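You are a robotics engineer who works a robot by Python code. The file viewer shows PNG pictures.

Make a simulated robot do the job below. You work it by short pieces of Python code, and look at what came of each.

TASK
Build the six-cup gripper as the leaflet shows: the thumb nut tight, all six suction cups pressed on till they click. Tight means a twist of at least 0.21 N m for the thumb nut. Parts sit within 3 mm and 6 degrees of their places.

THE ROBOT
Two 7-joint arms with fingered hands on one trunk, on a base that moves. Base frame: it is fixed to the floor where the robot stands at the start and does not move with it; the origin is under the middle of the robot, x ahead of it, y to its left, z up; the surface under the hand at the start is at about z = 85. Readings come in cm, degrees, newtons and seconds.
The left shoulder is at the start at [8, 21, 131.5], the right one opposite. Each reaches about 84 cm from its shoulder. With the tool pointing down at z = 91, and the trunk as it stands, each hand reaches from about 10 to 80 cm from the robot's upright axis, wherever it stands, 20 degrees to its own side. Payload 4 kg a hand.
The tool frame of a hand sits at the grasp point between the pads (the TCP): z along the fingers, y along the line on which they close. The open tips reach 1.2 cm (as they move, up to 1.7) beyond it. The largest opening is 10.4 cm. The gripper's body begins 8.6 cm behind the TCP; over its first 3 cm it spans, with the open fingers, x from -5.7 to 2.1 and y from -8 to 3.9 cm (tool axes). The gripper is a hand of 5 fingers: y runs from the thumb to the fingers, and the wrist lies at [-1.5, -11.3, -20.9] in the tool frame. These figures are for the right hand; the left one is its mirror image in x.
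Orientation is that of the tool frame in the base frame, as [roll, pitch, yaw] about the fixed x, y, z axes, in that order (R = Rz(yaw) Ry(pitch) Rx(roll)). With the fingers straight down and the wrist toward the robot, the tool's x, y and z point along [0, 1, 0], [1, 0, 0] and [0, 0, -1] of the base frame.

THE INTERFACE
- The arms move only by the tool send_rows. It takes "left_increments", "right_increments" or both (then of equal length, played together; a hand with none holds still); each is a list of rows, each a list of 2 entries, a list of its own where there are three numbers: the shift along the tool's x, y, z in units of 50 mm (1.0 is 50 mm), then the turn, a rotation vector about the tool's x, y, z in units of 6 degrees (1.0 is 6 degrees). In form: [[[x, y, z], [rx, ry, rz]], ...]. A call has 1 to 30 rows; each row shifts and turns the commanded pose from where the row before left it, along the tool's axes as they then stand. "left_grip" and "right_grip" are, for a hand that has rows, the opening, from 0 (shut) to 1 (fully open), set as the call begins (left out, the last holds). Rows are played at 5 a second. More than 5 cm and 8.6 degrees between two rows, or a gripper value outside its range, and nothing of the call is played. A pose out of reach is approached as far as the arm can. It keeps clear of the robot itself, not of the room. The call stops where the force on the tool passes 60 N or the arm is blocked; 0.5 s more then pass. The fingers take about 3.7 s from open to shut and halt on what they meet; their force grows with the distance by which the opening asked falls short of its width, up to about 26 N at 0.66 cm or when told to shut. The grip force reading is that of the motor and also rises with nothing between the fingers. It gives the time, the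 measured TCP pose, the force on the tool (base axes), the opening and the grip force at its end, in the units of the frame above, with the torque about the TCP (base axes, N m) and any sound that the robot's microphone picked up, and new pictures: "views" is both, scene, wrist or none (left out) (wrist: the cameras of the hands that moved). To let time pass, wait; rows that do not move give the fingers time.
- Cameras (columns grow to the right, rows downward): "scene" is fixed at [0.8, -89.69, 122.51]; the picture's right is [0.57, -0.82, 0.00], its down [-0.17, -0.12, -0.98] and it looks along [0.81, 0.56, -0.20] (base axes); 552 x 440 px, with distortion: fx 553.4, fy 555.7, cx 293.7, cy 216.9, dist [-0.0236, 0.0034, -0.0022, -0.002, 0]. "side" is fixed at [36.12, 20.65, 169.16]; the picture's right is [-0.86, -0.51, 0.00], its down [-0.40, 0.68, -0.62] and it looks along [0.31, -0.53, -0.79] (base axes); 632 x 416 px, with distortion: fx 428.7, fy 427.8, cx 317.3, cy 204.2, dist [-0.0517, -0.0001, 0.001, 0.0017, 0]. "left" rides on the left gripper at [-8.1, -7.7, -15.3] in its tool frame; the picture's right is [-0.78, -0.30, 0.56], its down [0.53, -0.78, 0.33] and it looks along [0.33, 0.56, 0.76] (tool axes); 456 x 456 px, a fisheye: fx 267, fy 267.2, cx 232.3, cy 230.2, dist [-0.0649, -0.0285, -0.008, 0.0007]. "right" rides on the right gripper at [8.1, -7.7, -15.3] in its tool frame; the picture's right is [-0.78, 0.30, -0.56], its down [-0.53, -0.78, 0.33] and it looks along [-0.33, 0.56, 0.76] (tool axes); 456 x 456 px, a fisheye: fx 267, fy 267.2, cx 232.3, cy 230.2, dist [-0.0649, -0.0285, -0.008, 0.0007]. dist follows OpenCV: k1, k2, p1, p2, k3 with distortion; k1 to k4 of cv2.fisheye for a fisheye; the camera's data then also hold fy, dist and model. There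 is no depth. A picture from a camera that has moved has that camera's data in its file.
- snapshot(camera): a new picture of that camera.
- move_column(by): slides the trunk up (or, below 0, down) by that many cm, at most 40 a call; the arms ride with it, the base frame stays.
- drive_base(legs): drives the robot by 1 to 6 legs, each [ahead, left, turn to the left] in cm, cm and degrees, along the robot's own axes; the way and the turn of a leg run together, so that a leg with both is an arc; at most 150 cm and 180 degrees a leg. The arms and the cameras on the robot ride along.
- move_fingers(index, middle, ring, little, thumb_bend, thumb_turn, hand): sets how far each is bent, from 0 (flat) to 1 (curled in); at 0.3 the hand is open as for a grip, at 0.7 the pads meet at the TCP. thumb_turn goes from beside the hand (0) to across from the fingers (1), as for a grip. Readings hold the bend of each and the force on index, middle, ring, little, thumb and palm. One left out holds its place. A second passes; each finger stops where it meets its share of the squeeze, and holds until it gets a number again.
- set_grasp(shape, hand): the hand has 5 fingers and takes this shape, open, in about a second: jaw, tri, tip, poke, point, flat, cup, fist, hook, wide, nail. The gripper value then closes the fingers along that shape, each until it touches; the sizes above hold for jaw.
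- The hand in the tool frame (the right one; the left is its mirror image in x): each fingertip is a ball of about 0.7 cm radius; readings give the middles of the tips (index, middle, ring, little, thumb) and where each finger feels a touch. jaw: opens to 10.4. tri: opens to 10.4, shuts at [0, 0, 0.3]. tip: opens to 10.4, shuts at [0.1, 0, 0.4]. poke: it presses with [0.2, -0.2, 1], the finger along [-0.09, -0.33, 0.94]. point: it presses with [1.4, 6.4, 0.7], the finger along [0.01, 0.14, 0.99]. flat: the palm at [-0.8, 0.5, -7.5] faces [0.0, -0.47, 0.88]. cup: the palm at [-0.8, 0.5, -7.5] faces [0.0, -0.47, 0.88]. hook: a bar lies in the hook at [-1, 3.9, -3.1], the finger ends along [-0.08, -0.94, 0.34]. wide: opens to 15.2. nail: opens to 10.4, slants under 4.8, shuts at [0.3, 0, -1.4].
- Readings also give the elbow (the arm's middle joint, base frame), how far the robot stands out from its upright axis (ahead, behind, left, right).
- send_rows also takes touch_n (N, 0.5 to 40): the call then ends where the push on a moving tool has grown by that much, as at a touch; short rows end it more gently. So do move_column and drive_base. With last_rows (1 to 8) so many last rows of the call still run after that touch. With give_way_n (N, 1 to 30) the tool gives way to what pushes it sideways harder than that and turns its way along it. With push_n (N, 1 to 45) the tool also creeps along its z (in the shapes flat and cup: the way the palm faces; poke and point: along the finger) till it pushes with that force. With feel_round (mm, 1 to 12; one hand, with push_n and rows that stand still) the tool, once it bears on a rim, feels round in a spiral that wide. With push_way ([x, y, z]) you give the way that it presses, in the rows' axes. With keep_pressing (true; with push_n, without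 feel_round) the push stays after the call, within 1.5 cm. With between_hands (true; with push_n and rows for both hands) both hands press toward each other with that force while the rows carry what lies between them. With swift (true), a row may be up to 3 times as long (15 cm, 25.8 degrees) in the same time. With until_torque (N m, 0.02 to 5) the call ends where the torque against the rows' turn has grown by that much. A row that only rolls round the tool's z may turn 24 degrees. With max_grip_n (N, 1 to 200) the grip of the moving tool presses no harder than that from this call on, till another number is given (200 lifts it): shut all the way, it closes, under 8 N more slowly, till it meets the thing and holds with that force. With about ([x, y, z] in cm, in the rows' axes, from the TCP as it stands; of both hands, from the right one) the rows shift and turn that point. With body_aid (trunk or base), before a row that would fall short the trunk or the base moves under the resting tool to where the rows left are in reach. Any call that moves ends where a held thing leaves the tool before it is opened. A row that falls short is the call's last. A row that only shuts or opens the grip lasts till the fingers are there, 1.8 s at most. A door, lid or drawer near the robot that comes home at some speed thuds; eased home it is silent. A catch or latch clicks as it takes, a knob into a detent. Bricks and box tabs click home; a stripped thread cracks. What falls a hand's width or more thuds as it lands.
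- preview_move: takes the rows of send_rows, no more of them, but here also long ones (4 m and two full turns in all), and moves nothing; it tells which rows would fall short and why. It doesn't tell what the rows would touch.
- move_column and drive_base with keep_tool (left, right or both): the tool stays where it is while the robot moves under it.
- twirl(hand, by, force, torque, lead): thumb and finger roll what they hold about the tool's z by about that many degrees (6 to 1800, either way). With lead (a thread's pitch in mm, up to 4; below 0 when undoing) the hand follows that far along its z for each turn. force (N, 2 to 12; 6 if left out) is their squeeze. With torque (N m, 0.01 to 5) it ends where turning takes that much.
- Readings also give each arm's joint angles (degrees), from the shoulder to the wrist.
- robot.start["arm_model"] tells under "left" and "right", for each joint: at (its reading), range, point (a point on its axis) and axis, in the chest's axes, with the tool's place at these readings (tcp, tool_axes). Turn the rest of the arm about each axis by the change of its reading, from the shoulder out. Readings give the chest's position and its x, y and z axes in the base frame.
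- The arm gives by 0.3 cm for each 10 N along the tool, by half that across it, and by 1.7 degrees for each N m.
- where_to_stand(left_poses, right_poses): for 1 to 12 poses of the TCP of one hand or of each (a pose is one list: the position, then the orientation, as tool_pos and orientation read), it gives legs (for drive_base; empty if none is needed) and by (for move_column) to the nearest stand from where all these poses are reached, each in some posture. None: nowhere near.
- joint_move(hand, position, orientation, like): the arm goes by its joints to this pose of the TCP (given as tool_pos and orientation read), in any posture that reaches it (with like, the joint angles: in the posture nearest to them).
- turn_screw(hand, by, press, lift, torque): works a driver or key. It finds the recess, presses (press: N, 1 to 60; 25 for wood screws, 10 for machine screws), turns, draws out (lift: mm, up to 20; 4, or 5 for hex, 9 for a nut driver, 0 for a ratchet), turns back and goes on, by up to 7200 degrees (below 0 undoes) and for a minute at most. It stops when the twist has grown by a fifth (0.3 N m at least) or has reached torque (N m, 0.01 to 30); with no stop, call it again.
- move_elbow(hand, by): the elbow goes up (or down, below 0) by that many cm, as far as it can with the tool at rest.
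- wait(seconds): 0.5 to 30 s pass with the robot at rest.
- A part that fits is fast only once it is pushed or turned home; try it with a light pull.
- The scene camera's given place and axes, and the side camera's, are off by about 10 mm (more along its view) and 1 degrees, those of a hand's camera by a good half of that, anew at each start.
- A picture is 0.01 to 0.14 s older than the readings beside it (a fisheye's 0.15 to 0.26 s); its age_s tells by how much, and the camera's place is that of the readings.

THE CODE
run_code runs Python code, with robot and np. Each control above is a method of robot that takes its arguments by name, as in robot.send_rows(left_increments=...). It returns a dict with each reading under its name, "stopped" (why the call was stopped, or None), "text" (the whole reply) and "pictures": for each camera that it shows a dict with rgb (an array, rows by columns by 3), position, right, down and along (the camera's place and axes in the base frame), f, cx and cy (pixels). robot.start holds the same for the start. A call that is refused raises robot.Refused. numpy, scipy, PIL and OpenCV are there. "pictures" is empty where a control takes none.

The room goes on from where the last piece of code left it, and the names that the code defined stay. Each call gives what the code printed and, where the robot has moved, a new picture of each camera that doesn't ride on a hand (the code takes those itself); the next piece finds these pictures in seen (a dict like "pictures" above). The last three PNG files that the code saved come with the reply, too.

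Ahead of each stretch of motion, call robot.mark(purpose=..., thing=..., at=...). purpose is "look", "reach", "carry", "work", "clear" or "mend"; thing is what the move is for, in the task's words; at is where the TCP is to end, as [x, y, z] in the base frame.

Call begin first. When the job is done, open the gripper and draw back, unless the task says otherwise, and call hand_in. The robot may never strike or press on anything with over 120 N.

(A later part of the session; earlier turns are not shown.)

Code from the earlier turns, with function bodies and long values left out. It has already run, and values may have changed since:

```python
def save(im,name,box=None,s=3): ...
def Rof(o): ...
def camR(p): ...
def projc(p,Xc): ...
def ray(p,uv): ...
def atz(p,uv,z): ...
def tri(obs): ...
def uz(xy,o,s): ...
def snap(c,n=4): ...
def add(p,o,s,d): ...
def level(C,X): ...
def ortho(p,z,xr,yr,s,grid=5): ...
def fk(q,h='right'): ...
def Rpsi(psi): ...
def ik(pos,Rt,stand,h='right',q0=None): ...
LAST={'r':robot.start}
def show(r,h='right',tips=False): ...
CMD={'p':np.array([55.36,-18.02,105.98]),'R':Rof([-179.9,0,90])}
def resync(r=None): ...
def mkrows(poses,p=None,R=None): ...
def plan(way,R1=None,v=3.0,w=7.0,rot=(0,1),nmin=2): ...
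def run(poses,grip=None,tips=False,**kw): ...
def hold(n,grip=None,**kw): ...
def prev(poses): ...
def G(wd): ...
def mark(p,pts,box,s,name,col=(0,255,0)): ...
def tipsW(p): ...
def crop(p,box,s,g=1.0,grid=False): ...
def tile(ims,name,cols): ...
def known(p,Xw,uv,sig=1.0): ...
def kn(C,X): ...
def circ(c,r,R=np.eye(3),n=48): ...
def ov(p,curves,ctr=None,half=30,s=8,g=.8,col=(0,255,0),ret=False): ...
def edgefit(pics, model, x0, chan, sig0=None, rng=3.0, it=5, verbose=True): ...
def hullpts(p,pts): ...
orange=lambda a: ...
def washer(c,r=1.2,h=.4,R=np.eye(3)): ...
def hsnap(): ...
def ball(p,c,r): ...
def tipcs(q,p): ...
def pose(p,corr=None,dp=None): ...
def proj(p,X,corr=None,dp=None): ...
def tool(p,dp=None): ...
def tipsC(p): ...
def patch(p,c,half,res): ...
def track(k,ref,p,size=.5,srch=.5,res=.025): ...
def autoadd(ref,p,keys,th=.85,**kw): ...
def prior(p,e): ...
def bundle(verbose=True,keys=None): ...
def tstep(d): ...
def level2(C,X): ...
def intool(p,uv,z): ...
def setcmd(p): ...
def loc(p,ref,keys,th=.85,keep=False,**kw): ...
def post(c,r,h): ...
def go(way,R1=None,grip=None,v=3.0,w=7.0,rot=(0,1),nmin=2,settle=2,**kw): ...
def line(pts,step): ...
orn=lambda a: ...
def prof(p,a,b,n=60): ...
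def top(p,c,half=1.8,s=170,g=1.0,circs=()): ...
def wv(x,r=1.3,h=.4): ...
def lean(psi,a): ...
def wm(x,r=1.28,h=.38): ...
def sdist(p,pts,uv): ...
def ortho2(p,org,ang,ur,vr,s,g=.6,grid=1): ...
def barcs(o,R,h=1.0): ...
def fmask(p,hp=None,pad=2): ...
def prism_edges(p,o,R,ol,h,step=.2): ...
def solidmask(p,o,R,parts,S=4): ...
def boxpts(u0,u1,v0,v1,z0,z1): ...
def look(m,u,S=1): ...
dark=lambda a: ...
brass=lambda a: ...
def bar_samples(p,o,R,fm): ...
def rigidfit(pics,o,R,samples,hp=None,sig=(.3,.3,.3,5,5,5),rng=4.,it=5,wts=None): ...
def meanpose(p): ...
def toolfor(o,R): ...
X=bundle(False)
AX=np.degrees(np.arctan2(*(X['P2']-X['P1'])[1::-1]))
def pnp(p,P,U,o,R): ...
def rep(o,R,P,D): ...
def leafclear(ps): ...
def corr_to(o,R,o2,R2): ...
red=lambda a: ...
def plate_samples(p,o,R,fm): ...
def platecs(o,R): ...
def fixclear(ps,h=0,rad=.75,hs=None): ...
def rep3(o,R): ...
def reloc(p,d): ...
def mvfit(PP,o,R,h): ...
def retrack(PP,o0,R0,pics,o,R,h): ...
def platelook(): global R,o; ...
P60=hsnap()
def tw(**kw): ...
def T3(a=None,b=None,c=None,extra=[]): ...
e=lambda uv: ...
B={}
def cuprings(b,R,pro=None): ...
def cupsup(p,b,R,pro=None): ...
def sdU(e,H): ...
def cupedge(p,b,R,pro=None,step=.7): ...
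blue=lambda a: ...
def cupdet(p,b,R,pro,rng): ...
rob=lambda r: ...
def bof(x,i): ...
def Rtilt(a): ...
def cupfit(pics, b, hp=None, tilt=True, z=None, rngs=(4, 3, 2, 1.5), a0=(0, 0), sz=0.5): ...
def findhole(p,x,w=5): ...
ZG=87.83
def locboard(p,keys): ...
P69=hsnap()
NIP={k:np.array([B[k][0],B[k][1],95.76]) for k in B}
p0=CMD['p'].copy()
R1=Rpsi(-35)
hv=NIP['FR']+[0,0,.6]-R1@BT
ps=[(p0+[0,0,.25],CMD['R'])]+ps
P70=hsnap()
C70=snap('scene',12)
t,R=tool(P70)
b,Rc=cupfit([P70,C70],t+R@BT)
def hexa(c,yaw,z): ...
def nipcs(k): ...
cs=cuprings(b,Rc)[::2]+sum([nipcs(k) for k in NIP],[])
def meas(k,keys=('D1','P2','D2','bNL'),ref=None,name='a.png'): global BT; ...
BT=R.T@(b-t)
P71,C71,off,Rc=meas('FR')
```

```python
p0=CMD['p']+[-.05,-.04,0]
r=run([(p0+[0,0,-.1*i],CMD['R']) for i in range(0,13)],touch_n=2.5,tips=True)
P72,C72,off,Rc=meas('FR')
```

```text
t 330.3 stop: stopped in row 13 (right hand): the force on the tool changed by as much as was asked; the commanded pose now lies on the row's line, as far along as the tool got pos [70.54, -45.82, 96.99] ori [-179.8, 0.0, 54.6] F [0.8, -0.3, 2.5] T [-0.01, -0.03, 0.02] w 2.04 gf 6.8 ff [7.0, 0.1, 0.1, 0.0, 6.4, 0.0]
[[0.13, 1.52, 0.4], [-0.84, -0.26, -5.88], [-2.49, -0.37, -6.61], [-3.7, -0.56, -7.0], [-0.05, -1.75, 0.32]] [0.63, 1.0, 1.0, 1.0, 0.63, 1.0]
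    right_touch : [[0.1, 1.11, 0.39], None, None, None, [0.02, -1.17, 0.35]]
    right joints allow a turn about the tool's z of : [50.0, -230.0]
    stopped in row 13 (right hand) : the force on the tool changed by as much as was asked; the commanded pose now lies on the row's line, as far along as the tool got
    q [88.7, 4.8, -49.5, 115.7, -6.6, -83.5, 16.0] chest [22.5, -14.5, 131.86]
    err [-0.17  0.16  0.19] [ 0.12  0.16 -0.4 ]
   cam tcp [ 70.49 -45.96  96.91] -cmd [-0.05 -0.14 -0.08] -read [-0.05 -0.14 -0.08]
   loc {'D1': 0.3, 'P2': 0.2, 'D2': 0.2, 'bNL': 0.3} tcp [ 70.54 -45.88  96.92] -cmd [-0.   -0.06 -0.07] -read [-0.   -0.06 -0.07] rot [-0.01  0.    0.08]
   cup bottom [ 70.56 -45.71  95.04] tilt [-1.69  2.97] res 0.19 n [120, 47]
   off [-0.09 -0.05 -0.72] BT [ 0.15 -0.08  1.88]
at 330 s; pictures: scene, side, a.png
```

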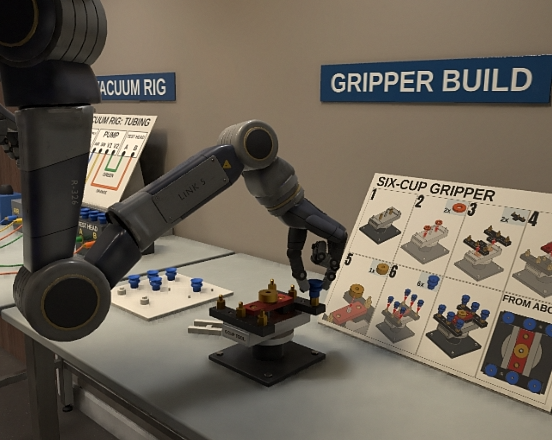

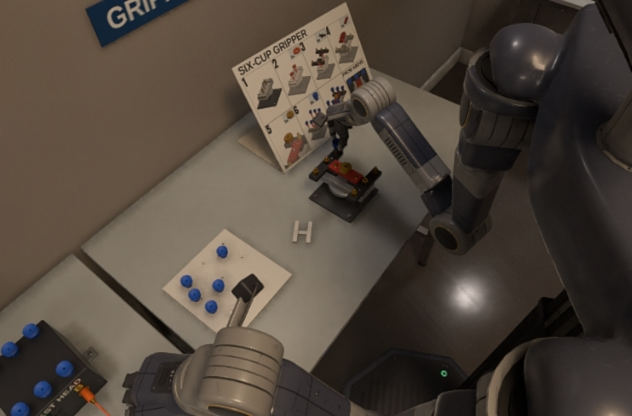

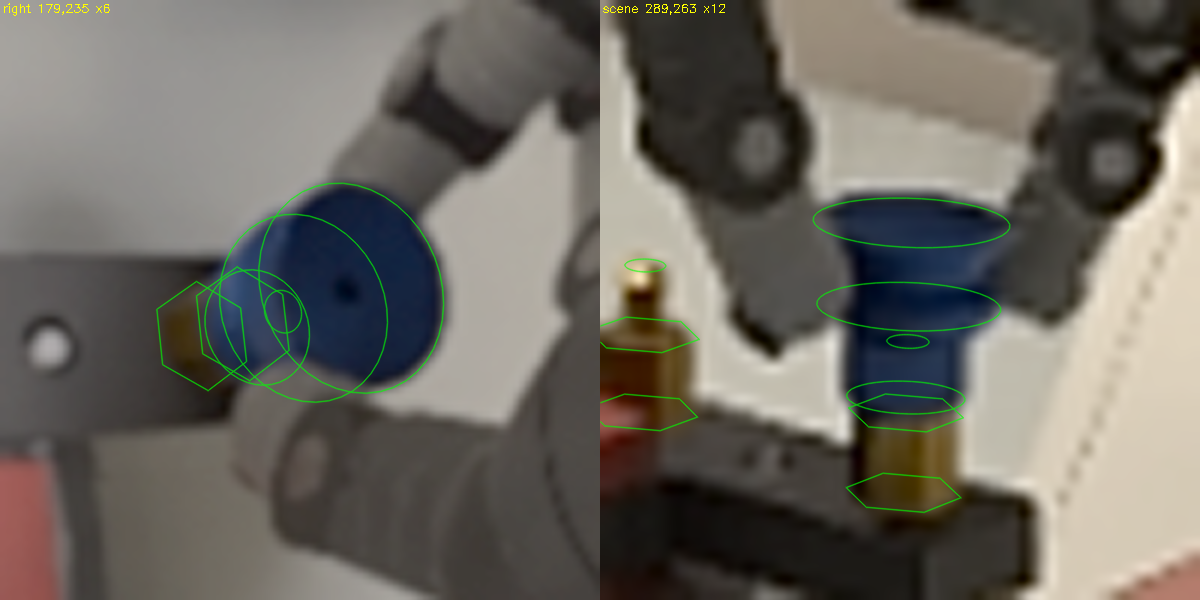

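```python
p0=CMD['p'].copy()
robot.mark(purpose='work',thing='suction cup',at=(p0-[0,0,.3]).tolist())
r=run([(p0,CMD['R'])]+[(p0+[0,0,-.09*i],CMD['R']) for i in range(1,10)],0,max_grip_n=18,touch_n=16,tips=True)
P73,C73,off,Rc=meas('FR')
```

```text
t 332.5 stop: None pos [70.47, -45.98, 96.84] ori [179.8, 0.1, 54.7] F [-3.0, -0.7, 10.9] T [0.02, 0.0, -0.02] w 1.89 gf 17.9 ff [17.5, 0.1, 0.1, 0.0, 19.4, 0.0]
[[0.02, 1.54, 0.32], [-0.85, -0.22, -5.91], [-2.53, -0.55, -6.51], [-3.7, -0.56, -7.0], [0.27, -1.72, 0.31]] [0.64, 1.0, 1.0, 1.0, 0.62, 1.0]
    right_touch : [[0.06, 1.07, 0.27], None, None, None, [0.26, -1.2, 0.33]]
    right joints allow a turn about the tool's z of : [60.0, -230.0]
    heard : snap
    q [88.8, 4.1, -49.2, 115.3, -7.0, -82.2, 15.4] chest [22.22, -14.45, 131.78]
    err [-0.07 -0.16  0.66] [-0.31 -0.27  0.1 ]
   cam tcp [ 70.48 -46.06  96.71] -cmd [-0.06 -0.24  0.53] -read [ 0.01 -0.08 -0.13]
   loc {'D1': 0.3, 'P2': 0.3, 'D2': 0.2, 'bNL': 0.2} tcp [ 70.44 -46.03  96.66] -cmd [-0.1  -0.21  0.48] -read [-0.03 -0.05 -0.18] rot [ 0.03 -0.01 -0.01]
   cup bottom [ 70.6  -45.69  94.9 ] tilt [-2.88 -0.34] res 0.17 n [116, 53]
   off [-0.05 -0.03 -0.86] BT [ 0.37 -0.07  1.76]
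at 333 s; pictures: scene, side, a.png
```

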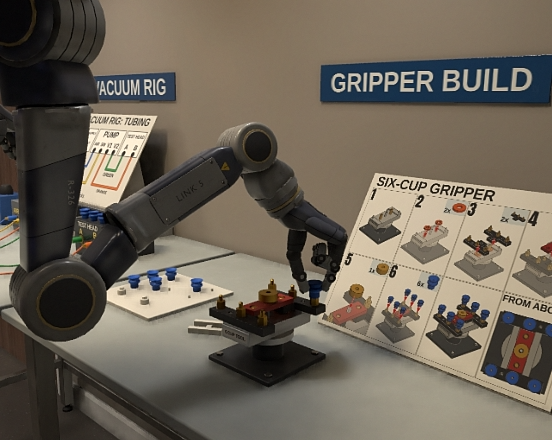

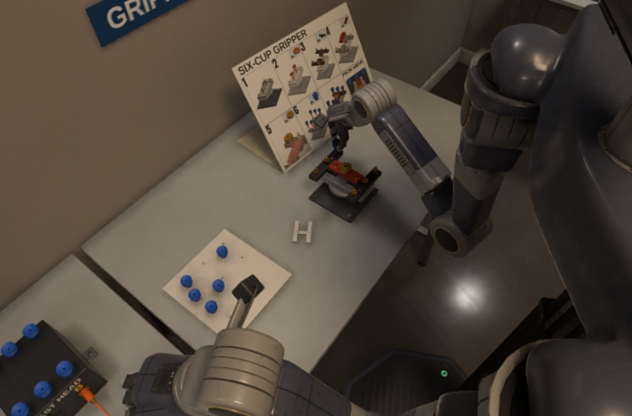

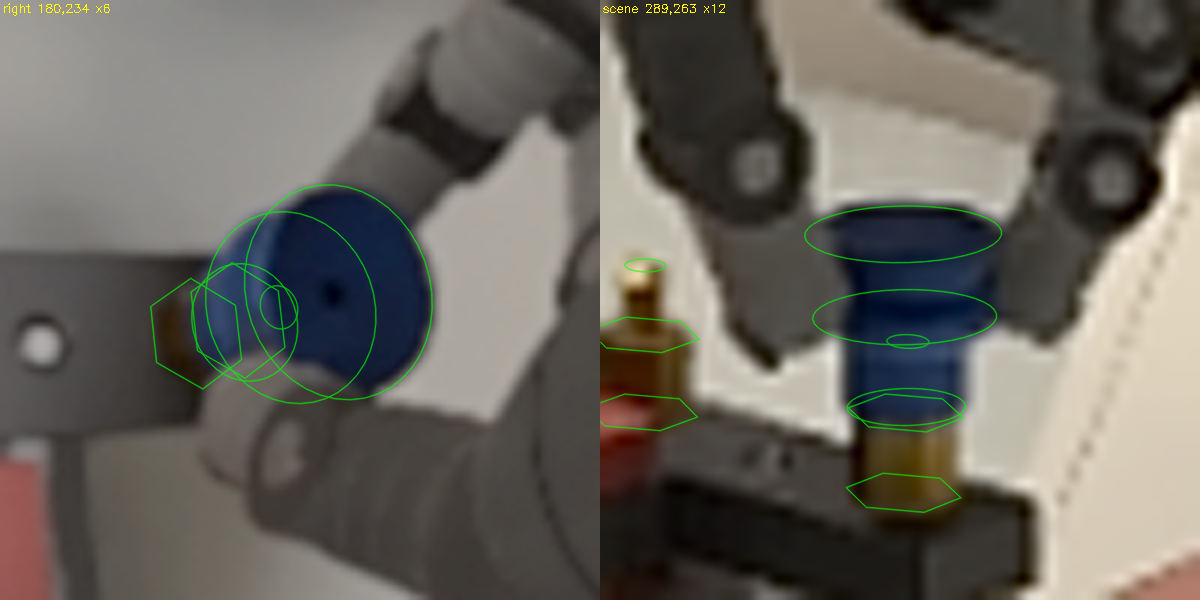

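```python
z1=r['right_tool_pos'][2]; q=CMD['p'].copy(); q[2]=z1+.22
r=go([q],grip=0,v=.3,settle=3,max_grip_n=8,tips=True)
P74,C74,off,Rc=meas('FR')
```

```text
t 334.2 stop: None pos [70.35, -45.9, 97.03] ori [-179.7, 0.0, 54.6] F [-0.2, 1.3, -3.9] T [-0.03, -0.02, -0.04] w 1.75 gf 7.6 ff [7.0, 0.0, 0.0, 0.0, 7.9, 0.0]
[[0.02, 1.7, 0.41], [-0.85, -0.22, -5.91], [-2.53, -0.55, -6.51], [-3.7, -0.56, -7.0], [0.14, -1.8, 0.32]] [0.63, 1.0, 1.0, 1.0, 0.64, 1.0]
    left_mean force : [-0.03, -0.04, 0.01]
    right_mean force : [-1.76, 0.16, -4.37]
    right_touch : [[0.14, 1.08, 0.43], None, None, None, [0.09, -1.36, 0.29]]
    right joints allow a turn about the tool's z of : [50.0, -230.0]
    q [88.4, 4.7, -49.1, 115.8, -6.7, -83.5, 15.9] chest [22.51, -14.63, 131.89]
    err [-0.19 -0.08 -0.03] [0.06 0.08 0.  ]
   cam tcp [ 70.43 -46.01  96.85] -cmd [-0.11 -0.19 -0.21] -read [ 0.08 -0.11 -0.18]
   loc {'D1': 0.2, 'P2': 0.1, 'D2': 0.2, 'bNL': 0.4} tcp [ 70.53 -45.98  96.89] -cmd [-0.01 -0.16 -0.17] -read [ 0.18 -0.08 -0.14] rot [-0.06 -0.04 -0.  ]
   cup bottom [ 70.6  -45.7   94.92] tilt [-2.67 -1.22] res 0.18 n [120, 62]
   off [-0.05 -0.04 -0.84] BT [ 0.27 -0.09  1.97]
at 334 s; pictures: scene, side, a.png
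```

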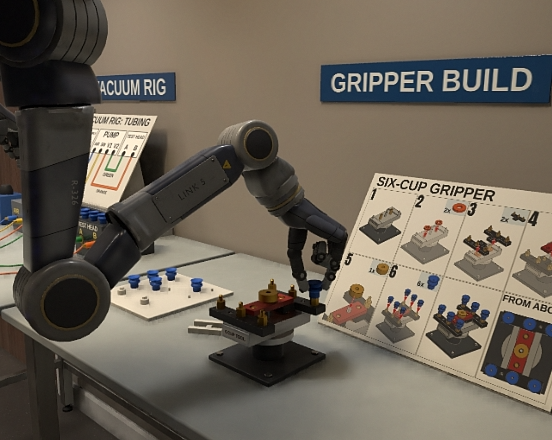

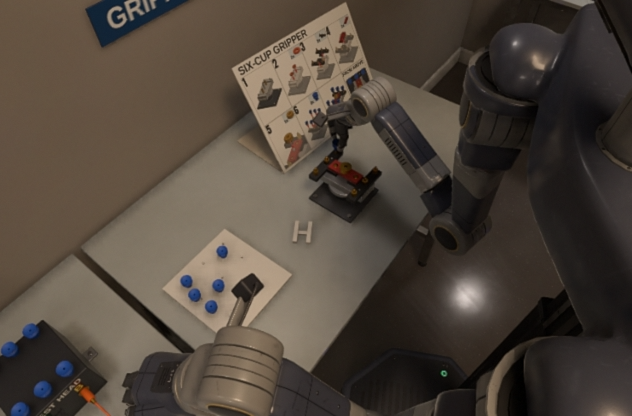

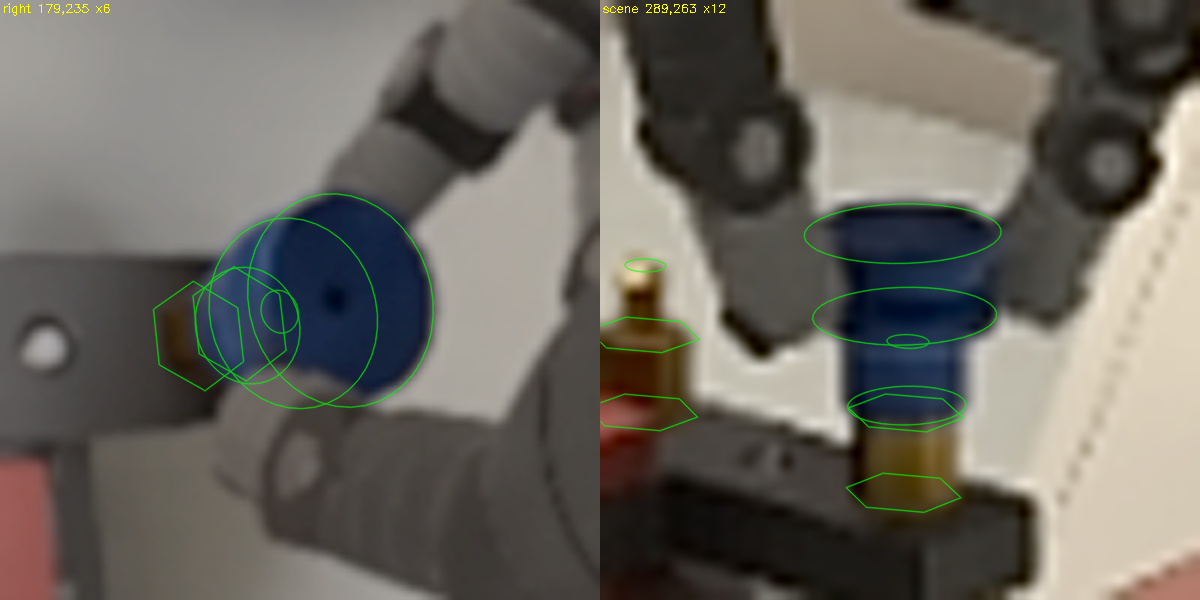

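```python
GT=np.array([.1,-.04,0]); LEFT=['c1','c2','c3','c4','c5']
def tocup(k,psi,plast,dry=False):
    c=X[k]; R1=Rpsi(psi); hov=np.array([c[0],c[1],89.6])-R1@GT+[-.1,0,-.05]
    if not dry: setcmd(plast)
    p0=CMD['p'].copy(); d=hov-p0; d[2]=0; L=np.linalg.norm(d); d/=L
    s1=max(3.5,(-34.0-p0[1])/d[1])
    way=[[*p0[:2],98.8],[*(p0+d*2)[:2],99.8],[*(p0+d*s1)[:2],99.9],[*(p0+d*(s1+L)/2)[:2],96.5],[*(hov-d*1.5)[:2],91.8],hov]
    ps=plan(way,R1,v=3.2,rot=(.15,.85)); print(len(ps),leafclear(ps).min(),fixclear(ps,1.5,1.25)[:8])
    if dry: prev(ps); return
    robot.mark(purpose='clear',thing='suction cup',at=way[0]); hold(1,G(3.6))
    robot.mark(purpose='reach',thing='suction cup',at=[hov[0],hov[1],ZG]); run(ps+[ps[-1]]*3)
    return seecup(k)
def seecup(k):
    p=hsnap(); d=locboard(p,LEFT); t,R=tool(p); c=X[k]
    b,Rc=cupfit([p],[c[0],c[1],85.78],tilt=False,sz=.02); cc=(b+atz(p,d[k],87.87))/2; cc[2]=ZG
    e=R.T@(cc-t)-GT; print('   grasp error (tool)',e)
    tile([crop(p,(0,0,456,456),1),ov(p,cuprings(b,Rc)[::2],None,57,4,.6)],'a.png',2)
    return p,e
P75,e=tocup('c5',-20,P74)
```

```text
19 11.6 [0.8 1.  1.3 1.  1.5 0.5 1.7 4.1]
t 336.1 stop: None pos [70.33, -45.88, 97.06] ori [-179.8, 0.0, 54.7] F [0.1, 0.5, -0.5] T [-0.01, 0.0, 0.02] w 3.75 gf 0.0 ff [0.0, 0.0, 0.0, 0.0, 0.0, 0.1]
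    left_mean force : [0.12, -0.29, -0.06]
    right_mean force : [-0.21, 0.32, -0.61]
    right joints allow a turn about the tool's z of : [50.0, -230.0]
    q [88.4, 4.8, -49.0, 115.8, -6.5, -83.6, 15.8] chest [22.48, -14.6, 131.89]
    err [-0.2   0.1   0.17] [0.  0.  0.1]
t 340.7 stop: None pos [80.53, -10.5, 89.79] ori [-180.0, -0.2, 69.8] F [0.8, -0.1, -0.4] T [-0.01, 0.0, 0.01] w 3.75 gf 0.0 ff [0.0, 0.1, 0.0, 0.0, 0.1, 0.0]
    left_mean force : [-0.09, 0.08, -0.24]
    right_mean force : [0.09, 0.05, -0.23]
    right joints allow a turn about the tool's z of : [90.0, -160.0]
    q [19.9, 34.4, -57.7, 75.6, -7.1, -85.2, 75.7] chest [22.61, -14.44, 131.8]
    err [-0.05  0.11  0.24] [ 0.19 -0.07 -0.2 ]
   cam tcp [ 80.74 -10.63  89.58] -cmd [ 0.16 -0.02  0.03] -read [ 0.21 -0.13 -0.21]
   loc {'c1': 0.6, 'c2': 0.4, 'c3': 0.1, 'c4': 0.2, 'c5': 0.2, 'BD': 0.7} tcp [ 80.72 -10.63  89.67] -cmd [ 0.14 -0.02  0.12] [ 0.07 -0.06 -0.47]
   cup bottom [ 80.73 -10.6   85.76] tilt [-0. -0.] res 0.16 n [193]
   grasp error (tool) [-0.04 -0.    1.84]
at 341 s; pictures: scene, side, a.png
```

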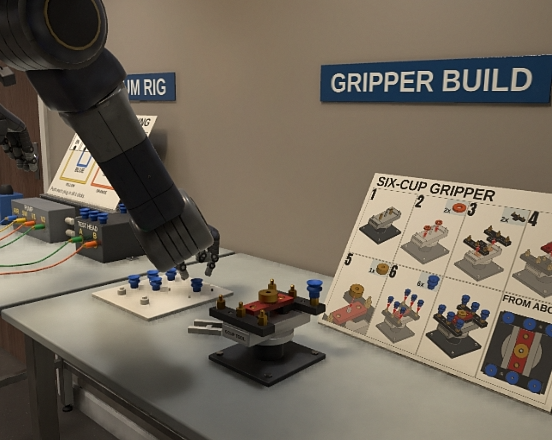

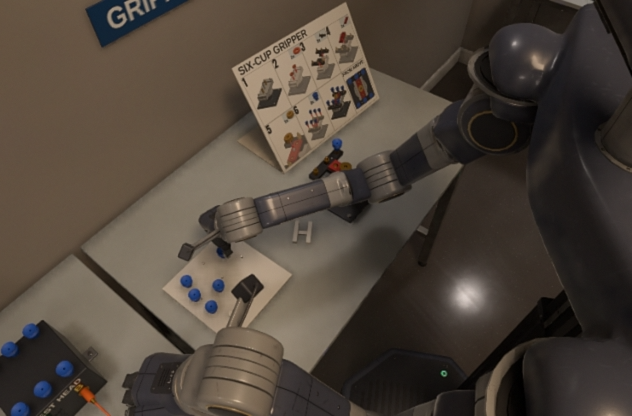

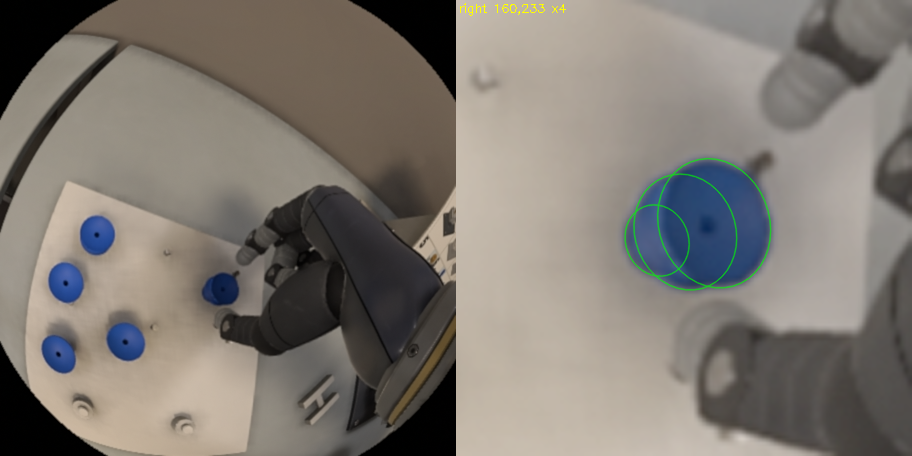

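```python
print(LAST['r']['right_elbow'])
def pick(k,e):
    global BT
    g=tstep(e*[.7,.7,1])
    go([g+[0,0,1.0],g],v=.8,settle=0)
    r=hold(7,0,max_grip_n=7,tips=True); print(r['right_elbow'])
    LEFT.remove(k); p=hsnap(); c=snap('scene',8); locboard(p,LEFT); t,R=tool(p)
    b,Rc=cupfit([p],[X[k][0],X[k][1],85.78],sz=.02); BT=R.T@(b-t); print('BT',BT)
    tile([ov(p,cuprings(b,Rc)[::2],None,50,6,.6),ov(c,[b[None]],b+[0,0,1],25,12,.6)],'a.png',2)
    return p
P76=pick('c5',e)
```

```text
[53.04, -33.25, 106.63]
t 341.7 stop: None pos [80.52, -10.58, 87.79] ori [-180.0, -0.1, 69.9] F [0.1, 0.3, -0.3] T [0.0, 0.0, 0.0] w 3.75 gf 0.2 ff [0.0, 0.0, 0.0, 0.1, 0.0, 0.1]
    right joints allow a turn about the tool's z of : [80.0, -160.0]
    q [20.2, 34.0, -59.4, 72.9, -7.2, -82.4, 77.5] chest [22.62, -14.43, 131.76]
    err [-0.05  0.06  0.08] [ 0.09 -0.03 -0.1 ]
t 344.3 stop: None pos [80.51, -10.59, 87.81] ori [-180.0, -0.1, 69.9] F [-0.5, 0.5, -0.1] T [0.02, 0.02, -0.01] w 1.72 gf 7.0 ff [7.3, 0.0, 0.0, 0.0, 7.2, 0.0]
[[0.06, 1.43, 0.41], [-0.75, -0.19, -5.94], [-2.57, -0.56, -6.57], [-3.72, -0.62, -7.1], [0.01, -1.89, 0.3]] [0.63, 1.0, 1.0, 1.0, 0.61, 1.0]
    left_mean force : [0.07, 0.0, -0.07]
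    right_mean force : [0.11, 0.04, 0.11]
    right_touch : [[0.08, 0.95, 0.44], None, None, None, [0.07, -1.44, 0.33]]
    right joints allow a turn about the tool's z of : [80.0, -160.0]
    q [20.3, 34.0, -59.4, 72.9, -7.2, -82.4, 77.5] chest [22.61, -14.44, 131.76]
    err [-0.06  0.05  0.1 ] [ 0.09 -0.03 -0.1 ]
[52.78, -33.28, 106.32]
   cam tcp [ 80.65 -10.61  87.9 ] -cmd [0.08 0.03 0.19] -read [ 0.14 -0.02  0.09]
   loc {'c1': 0.7, 'c2': 0.3, 'c3': 0.3, 'c4': 0.6, 'BC': 5.3, 'BD': 0.2} tcp [ 80.69 -10.68  87.9 ] -cmd [ 0.12 -0.04  0.19] [-0.06 -0.03 -0.71]
   cup bottom [ 80.58 -10.62  85.79] tilt [-0.41 -0.24] res 0.09 n [114]
BT [ 0.01 -0.13  2.11]
at 344 s; pictures: scene, side, a.png
```

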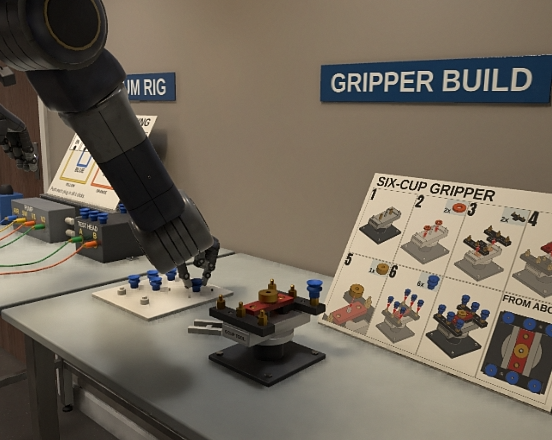

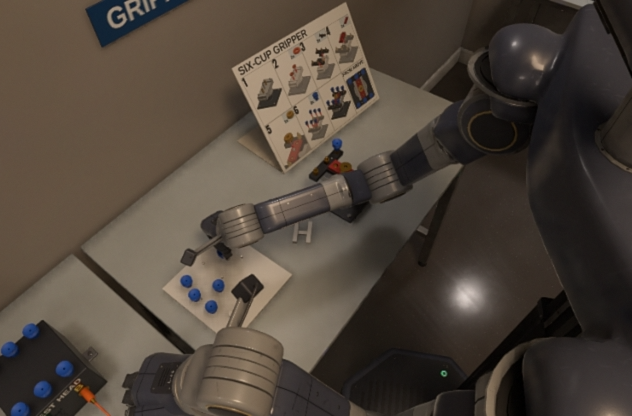

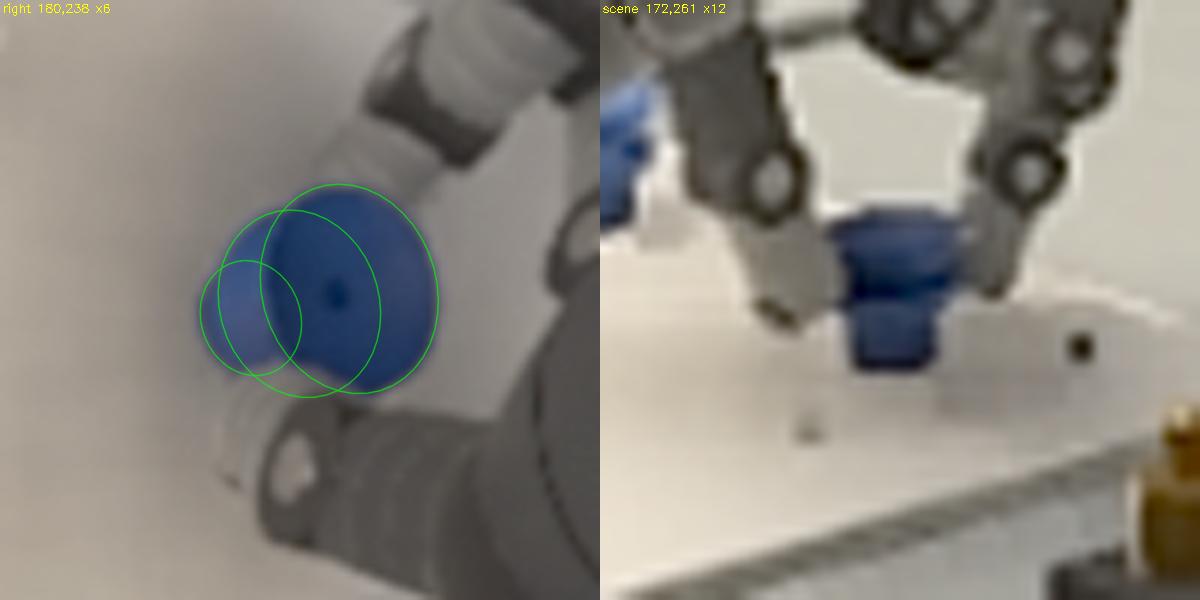

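```python
def carry(k,plast,psi=-35,comp=(.18,-.07,.1),dry=False):
    if not dry: setcmd(plast)
    p0=CMD['p'].copy(); R1=Rpsi(psi); hv=NIP[k]+[0,0,.35]-R1@(BT+[.08,0,-.1])+comp
    d=hv-p0; d[2]=0; L=np.linalg.norm(d); d/=L; s1=max(3.5,(hv[1]+33.5)/d[1])
    way=[p0+[0,0,1.5],p0+d*.6+[0,0,4],[*(p0+d*(L-s1)/2)[:2],97.5],[*(hv-d*s1)[:2],99.4],[*(hv-d*1.0)[:2],99.0],hv]
    ps=[(p0+[0,0,.25],CMD['R'])]+plan(way,R1,v=3.2,rot=(.2,.85)); print(len(ps),leafclear(ps).min())
    if dry: prev(ps); return
    robot.mark(purpose='carry',thing='suction cup',at=(hv-[0,0,1.2]).tolist())
    return run((ps+[ps[-1]]*3)[:30],tips=True)
r=carry('FM',P76)
P77,C77,off,Rc=meas('FM')
```

```text
19 11.9
t 348.8 stop: None pos [71.1, -41.28, 98.12] ori [179.8, -0.1, 55.1] F [-0.6, -0.1, 0.7] T [-0.02, 0.05, -0.01] w 1.72 gf 7.0 ff [7.2, 0.0, 0.0, 0.0, 7.2, 0.0]
[[0.06, 1.43, 0.41], [-0.75, -0.19, -5.94], [-2.53, -0.53, -6.56], [-3.72, -0.62, -7.1], [0.01, -1.89, 0.3]] [0.63, 1.0, 1.0, 1.0, 0.61, 1.0]
    left_mean force : [0.02, 0.21, -0.05]
    right_mean force : [0.35, 0.09, 0.09]
    right_touch : [[0.14, 1.04, 0.46], None, None, None, [0.08, -1.42, 0.38]]
    right joints allow a turn about the tool's z of : [40.0, -240.0]
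    q [80.7, 5.1, -51.9, 118.4, -12.1, -87.8, 24.2] chest [22.46, -14.53, 131.86]
    err [-0.21  0.16 -0.1 ] [-0.03 -0.22  0.1 ]
   cam tcp [ 71.23 -41.5   98.  ] -cmd [-0.08 -0.06 -0.21] -read [ 0.13 -0.22 -0.12]
   loc {'D1': 0.2, 'P2': 0.0, 'bNL': 0.3} tcp [ 71.26 -41.37  98.18] -cmd [-0.04  0.07 -0.03] -read [ 0.16 -0.09  0.06] rot [ 0.03 -0.05 -0.05]
   cup bottom [ 71.11 -41.19  96.21] tilt [-0.43 -0.3 ] res 0.12 n [111, 51]
   off [0.04 0.03 0.45] BT [ 0.06 -0.23  1.97]
at 349 s; pictures: scene, side, a.png
```

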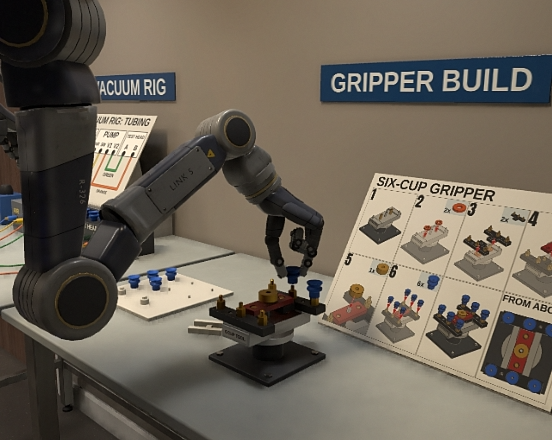

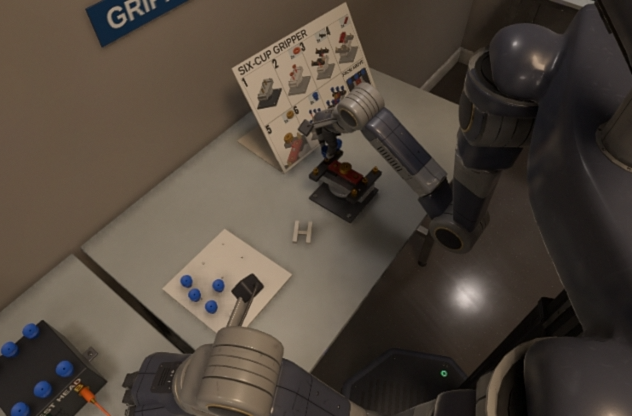

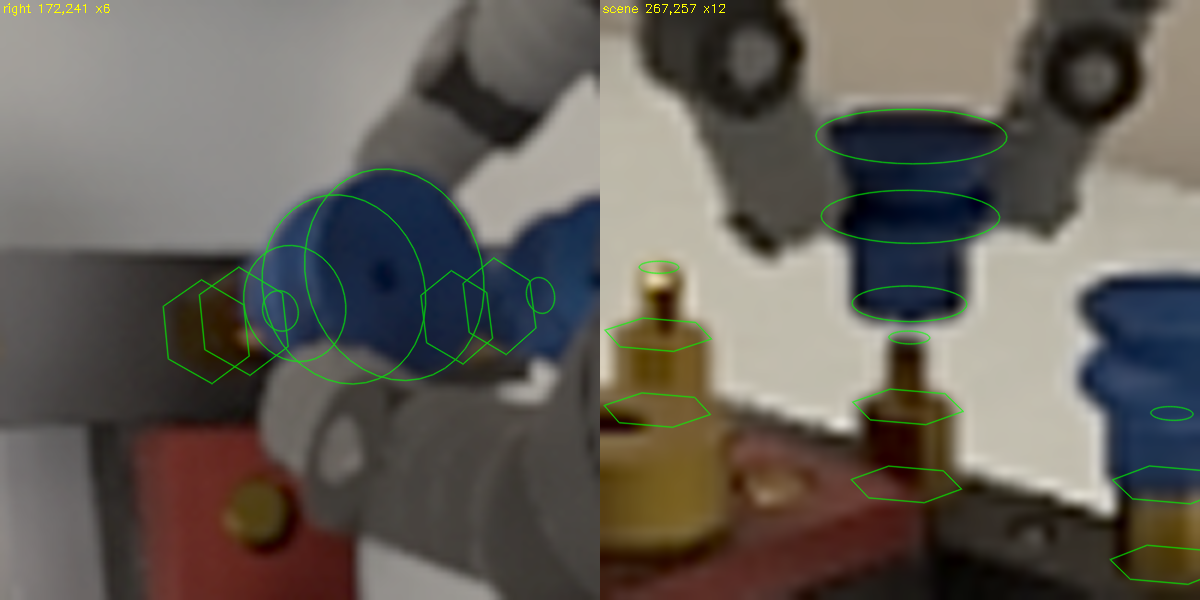

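```python
def lower(off,bias=(-.04,-.02)):
    p0=CMD['p']-np.r_[(off[:2]-bias)*.8,0]
    zs=list(np.arange(.15,off[2]-.1,.2)); zs+=list(np.arange(max(off[2]-.05,.1),off[2]+1.15,.12))
    return run([(p0-[0,0,z],CMD['R']) for z in zs],touch_n=2.5,tips=True)
r=lower(off)
P78,C78,off,Rc=meas('FM')
```

```text
t 351.7 stop: stopped in row 12 (right hand): the force on the tool changed by as much as was asked; the commanded pose now lies on the row's line, as far along as the tool got pos [71.12, -41.59, 96.94] ori [179.8, 0.0, 55.1] F [0.2, -0.9, 0.5] T [-0.04, 0.01, 0.0] w 1.65 gf 7.5 ff [8.1, 0.0, 0.0, 0.0, 7.1, 0.0]
[[0.07, 1.38, 0.49], [-0.75, -0.19, -5.94], [-2.53, -0.53, -6.56], [-3.72, -0.62, -7.1], [0.13, -1.93, 0.36]] [0.63, 1.0, 1.0, 1.0, 0.61, 1.0]
    right_touch : [[0.04, 1.01, 0.6], None, None, None, [0.12, -1.4, 0.27]]
    right joints allow a turn about the tool's z of : [50.0, -240.0]
    stopped in row 12 (right hand) : the force on the tool changed by as much as was asked; the commanded pose now lies on the row's line, as far along as the tool got
    q [81.3, 2.4, -51.2, 117.4, -13.2, -84.8, 22.7] chest [22.47, -14.53, 131.85]
    err [-0.13 -0.11  0.2 ] [-0.11 -0.16  0.1 ]
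   cam tcp [ 71.14 -41.44  96.89] -cmd [ 0.02  0.15 -0.05] -read [ 0.02  0.15 -0.05]
   loc {'D1': 0.3, 'bNL': 0.4} tcp [ 71.1  -41.56  97.01] -cmd [-0.02  0.03  0.07] -read [-0.02  0.03  0.07] rot [-0.01 -0.03 -0.01]
   cup bottom [ 71.01 -41.26  95.03] tilt [2.69 0.8 ] res 0.19 n [112, 51]
   off [-0.06 -0.04 -0.73] BT [ 0.19 -0.25  1.97]
at 352 s; pictures: scene, side, a.png
```

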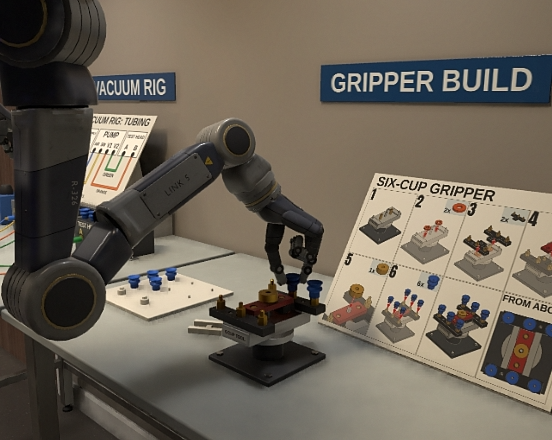

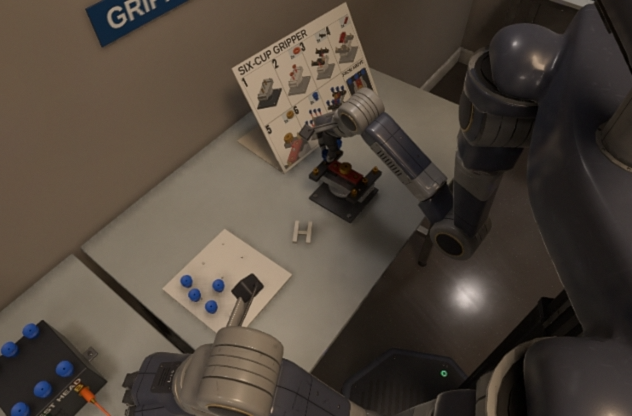

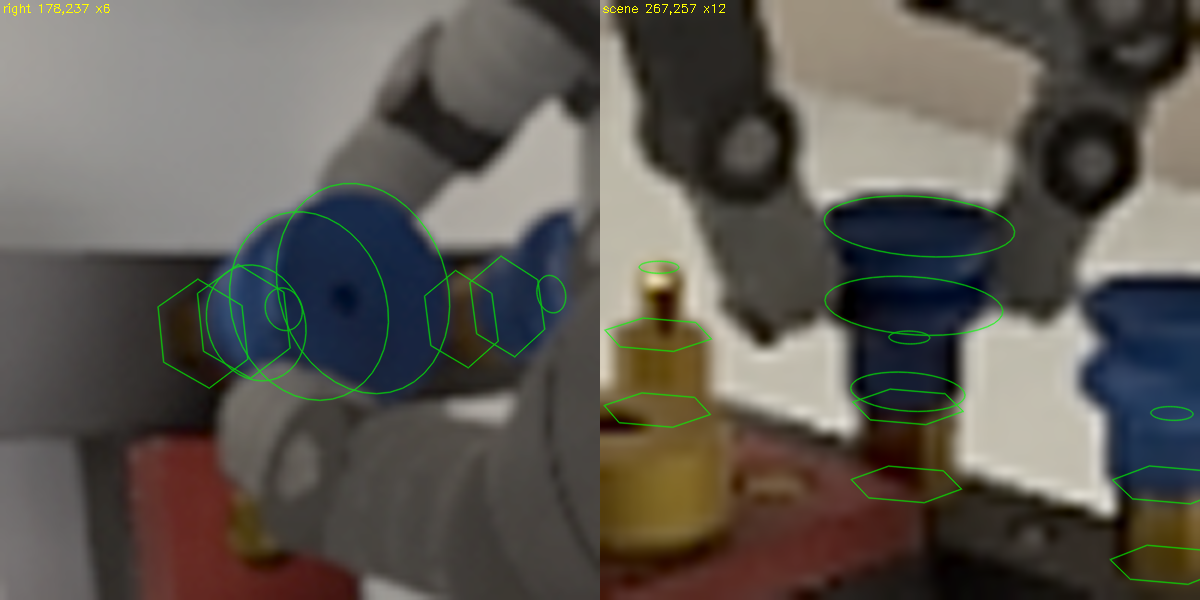

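```python
def press():
    p0=CMD['p'].copy()
    robot.mark(purpose='work',thing='suction cup',at=(p0-[0,0,.2]).tolist())
    r=run([(p0+[.008*i,.004*i,-.09*i],CMD['R']) for i in range(0,10)],0,max_grip_n=17,touch_n=17,tips=True)
    if 'snap' not in str(r.get('heard','')): print('NO CLICK'); return r
    q=CMD['p'].copy(); q[2]=r['right_tool_pos'][2]+.16
    return go([q],grip=0,v=.3,settle=2,max_grip_n=8)
r=press()
P79,C79,off,Rc=meas('FM')
```

```text
t 354.0 stop: None pos [71.03, -41.43, 96.77] ori [179.4, 0.0, 54.8] F [0.1, -2.5, 13.6] T [0.02, 0.03, 0.01] w 1.61 gf 16.7 ff [18.2, 0.0, 0.1, 0.0, 17.6, 0.0]
[[0.08, 1.37, 0.41], [-0.86, -0.27, -5.77], [-2.51, -0.46, -6.55], [-3.72, -0.62, -7.1], [0.04, -1.86, 0.25]] [0.64, 1.0, 1.0, 1.0, 0.62, 1.0]
    right_touch : [[0.11, 1.04, 0.45], None, None, None, [0.04, -1.28, 0.33]]
    right joints allow a turn about the tool's z of : [50.0, -240.0]
    heard : snap
    q [81.2, 1.6, -51.1, 116.8, -13.9, -83.3, 22.7] chest [22.35, -14.65, 131.89]
    err [-0.16  0.12  0.64] [-0.23 -0.33 -0.3 ]
t 355.3 stop: None pos [71.19, -41.51, 96.87] ori [-179.9, 0.0, 55.1] F [-1.9, -2.2, -1.1] T [0.02, 0.07, 0.06] w 1.62 gf 8.4 ff [7.9, 0.1, 0.0, 0.1, 8.3, 0.0]
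    left_mean force : [-0.01, -0.13, -0.25]
    right_mean force : [-1.37, -2.14, -1.17]
    right_touch : [[0.06, 0.95, 0.35], None, None, None, [0.1, -1.44, 0.25]]
    right joints allow a turn about the tool's z of : [50.0, -240.0]
    q [80.8, 2.7, -51.0, 117.1, -13.2, -84.9, 23.1] chest [22.49, -14.62, 131.76]
    err [-0.    0.04 -0.06] [ 0.17  0.25 -0.  ]
   cam tcp [ 71.23 -41.47  96.76] -cmd [ 0.04  0.08 -0.17] -read [ 0.04  0.04 -0.11]
   loc {'D1': 0.4, 'bNL': 0.4} tcp [ 71.17 -41.43  96.88] -cmd [-0.02  0.13 -0.05] -read [-0.02  0.08  0.01] rot [-0.01 -0.05 -0.04]
   cup bottom [ 71.08 -41.3   94.93] tilt [ 0.46 -1.48] res 0.22 n [118, 53]
   off [ 0.   -0.08 -0.83] BT [ 0.05 -0.15  1.95]
at 355 s; pictures: scene, side, a.png
```

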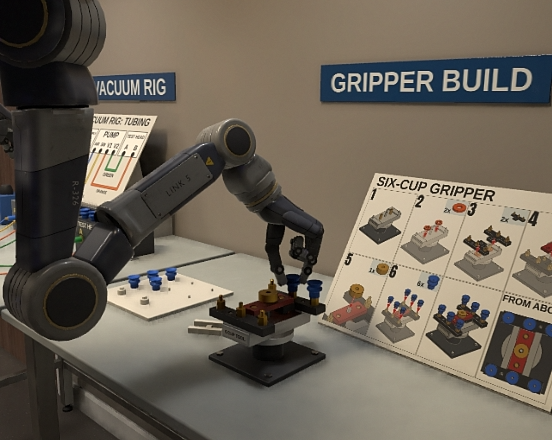

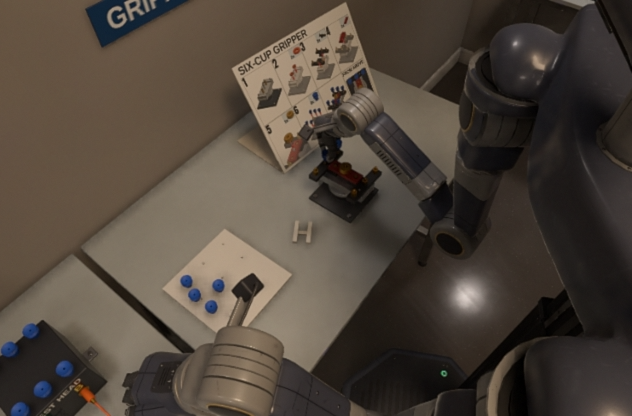

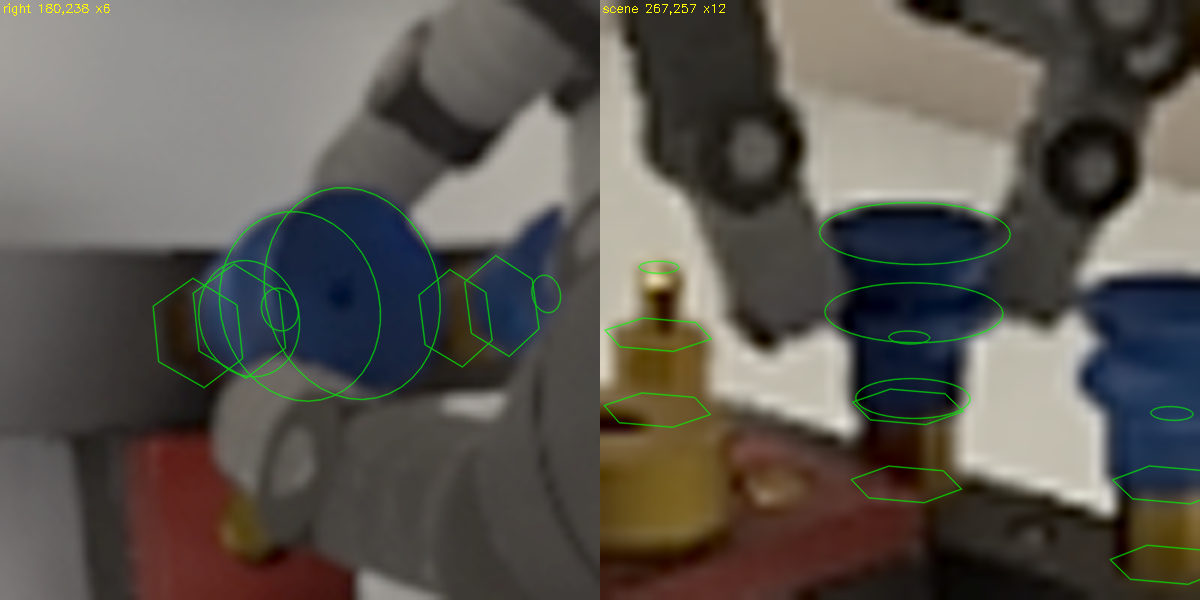

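```python
tocup('c4',-10,P79,dry=True)
P80,e=tocup('c4',-10,P79); print(LAST['r']['right_elbow'])
```

```text
19 11.8 [0.6 0.9 1.4 1.1 1.7 2.7 4.7 5.8]
every row is in reach
right fingertips at the last pose, as now bent (base frame): [[77.3, -3.4, 89.3], [75.6, -3.9, 95.6], [75.1, -5.5, 96.2], [74.7, -6.7, 96.8], [74.1, -2.8, 89.4]]
19 11.8 [0.7 0.9 1.3 1.1 1.7 2.7 4.8 5.8]
t 356.8 stop: None pos [71.1, -41.4, 97.03] ori [179.9, 0.0, 54.9] F [-0.1, -0.1, -1.0] T [-0.01, -0.03, -0.02] w 3.79 gf 0.0 ff [0.0, 0.0, 0.0, 0.1, 0.1, 0.1]
    left_mean force : [0.05, -0.1, 0.2]
    right_mean force : [-0.48, -0.48, -0.22]
    right joints allow a turn about the tool's z of : [50.0, -240.0]
    q [80.7, 2.7, -51.1, 117.2, -13.2, -84.9, 23.3] chest [22.35, -14.46, 131.85]
    err [-0.07  0.03  0.15] [ 0.06  0.08 -0.2 ]
t 361.4 stop: None pos [76.01, -3.36, 89.69] ori [-180.0, -0.2, 80.1] F [-0.1, -0.1, -0.3] T [0.0, 0.02, 0.0] w 3.74 gf 0.0 ff [0.0, 0.0, 0.0, 0.0, 0.0, 0.0]
    left_mean force : [-0.2, -0.06, 0.06]
    right_mean force : [0.45, -0.38, 0.16]
    right joints allow a turn about the tool's z of : [90.0, -170.0]
    q [11.3, 35.1, -60.5, 76.1, -5.8, -85.4, 76.8] chest [22.38, -14.46, 131.82]
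    err [-0.01  0.06  0.14] [ 0.2  -0.03  0.1 ]
   cam tcp [76.19 -3.3  89.64] -cmd [0.17 0.12 0.09] -read [ 0.18  0.06 -0.05]
   loc {'c1': 0.4, 'c2': 0.2, 'c3': 0.4, 'c4': 0.5, 'BB': 0.3, 'BD': 0.3} tcp [76.21 -3.44 89.62] -cmd [ 0.19 -0.02  0.07] [ 0.03 -0.19 -0.23]
   cup bottom [76.18 -3.38 85.74] tilt [-0. -0.] res 0.17 n [177]
   grasp error (tool) [-0.02 -0.04  1.79]
[53.86, -31.04, 106.54]
at 361 s; pictures: scene, side, a.png
```

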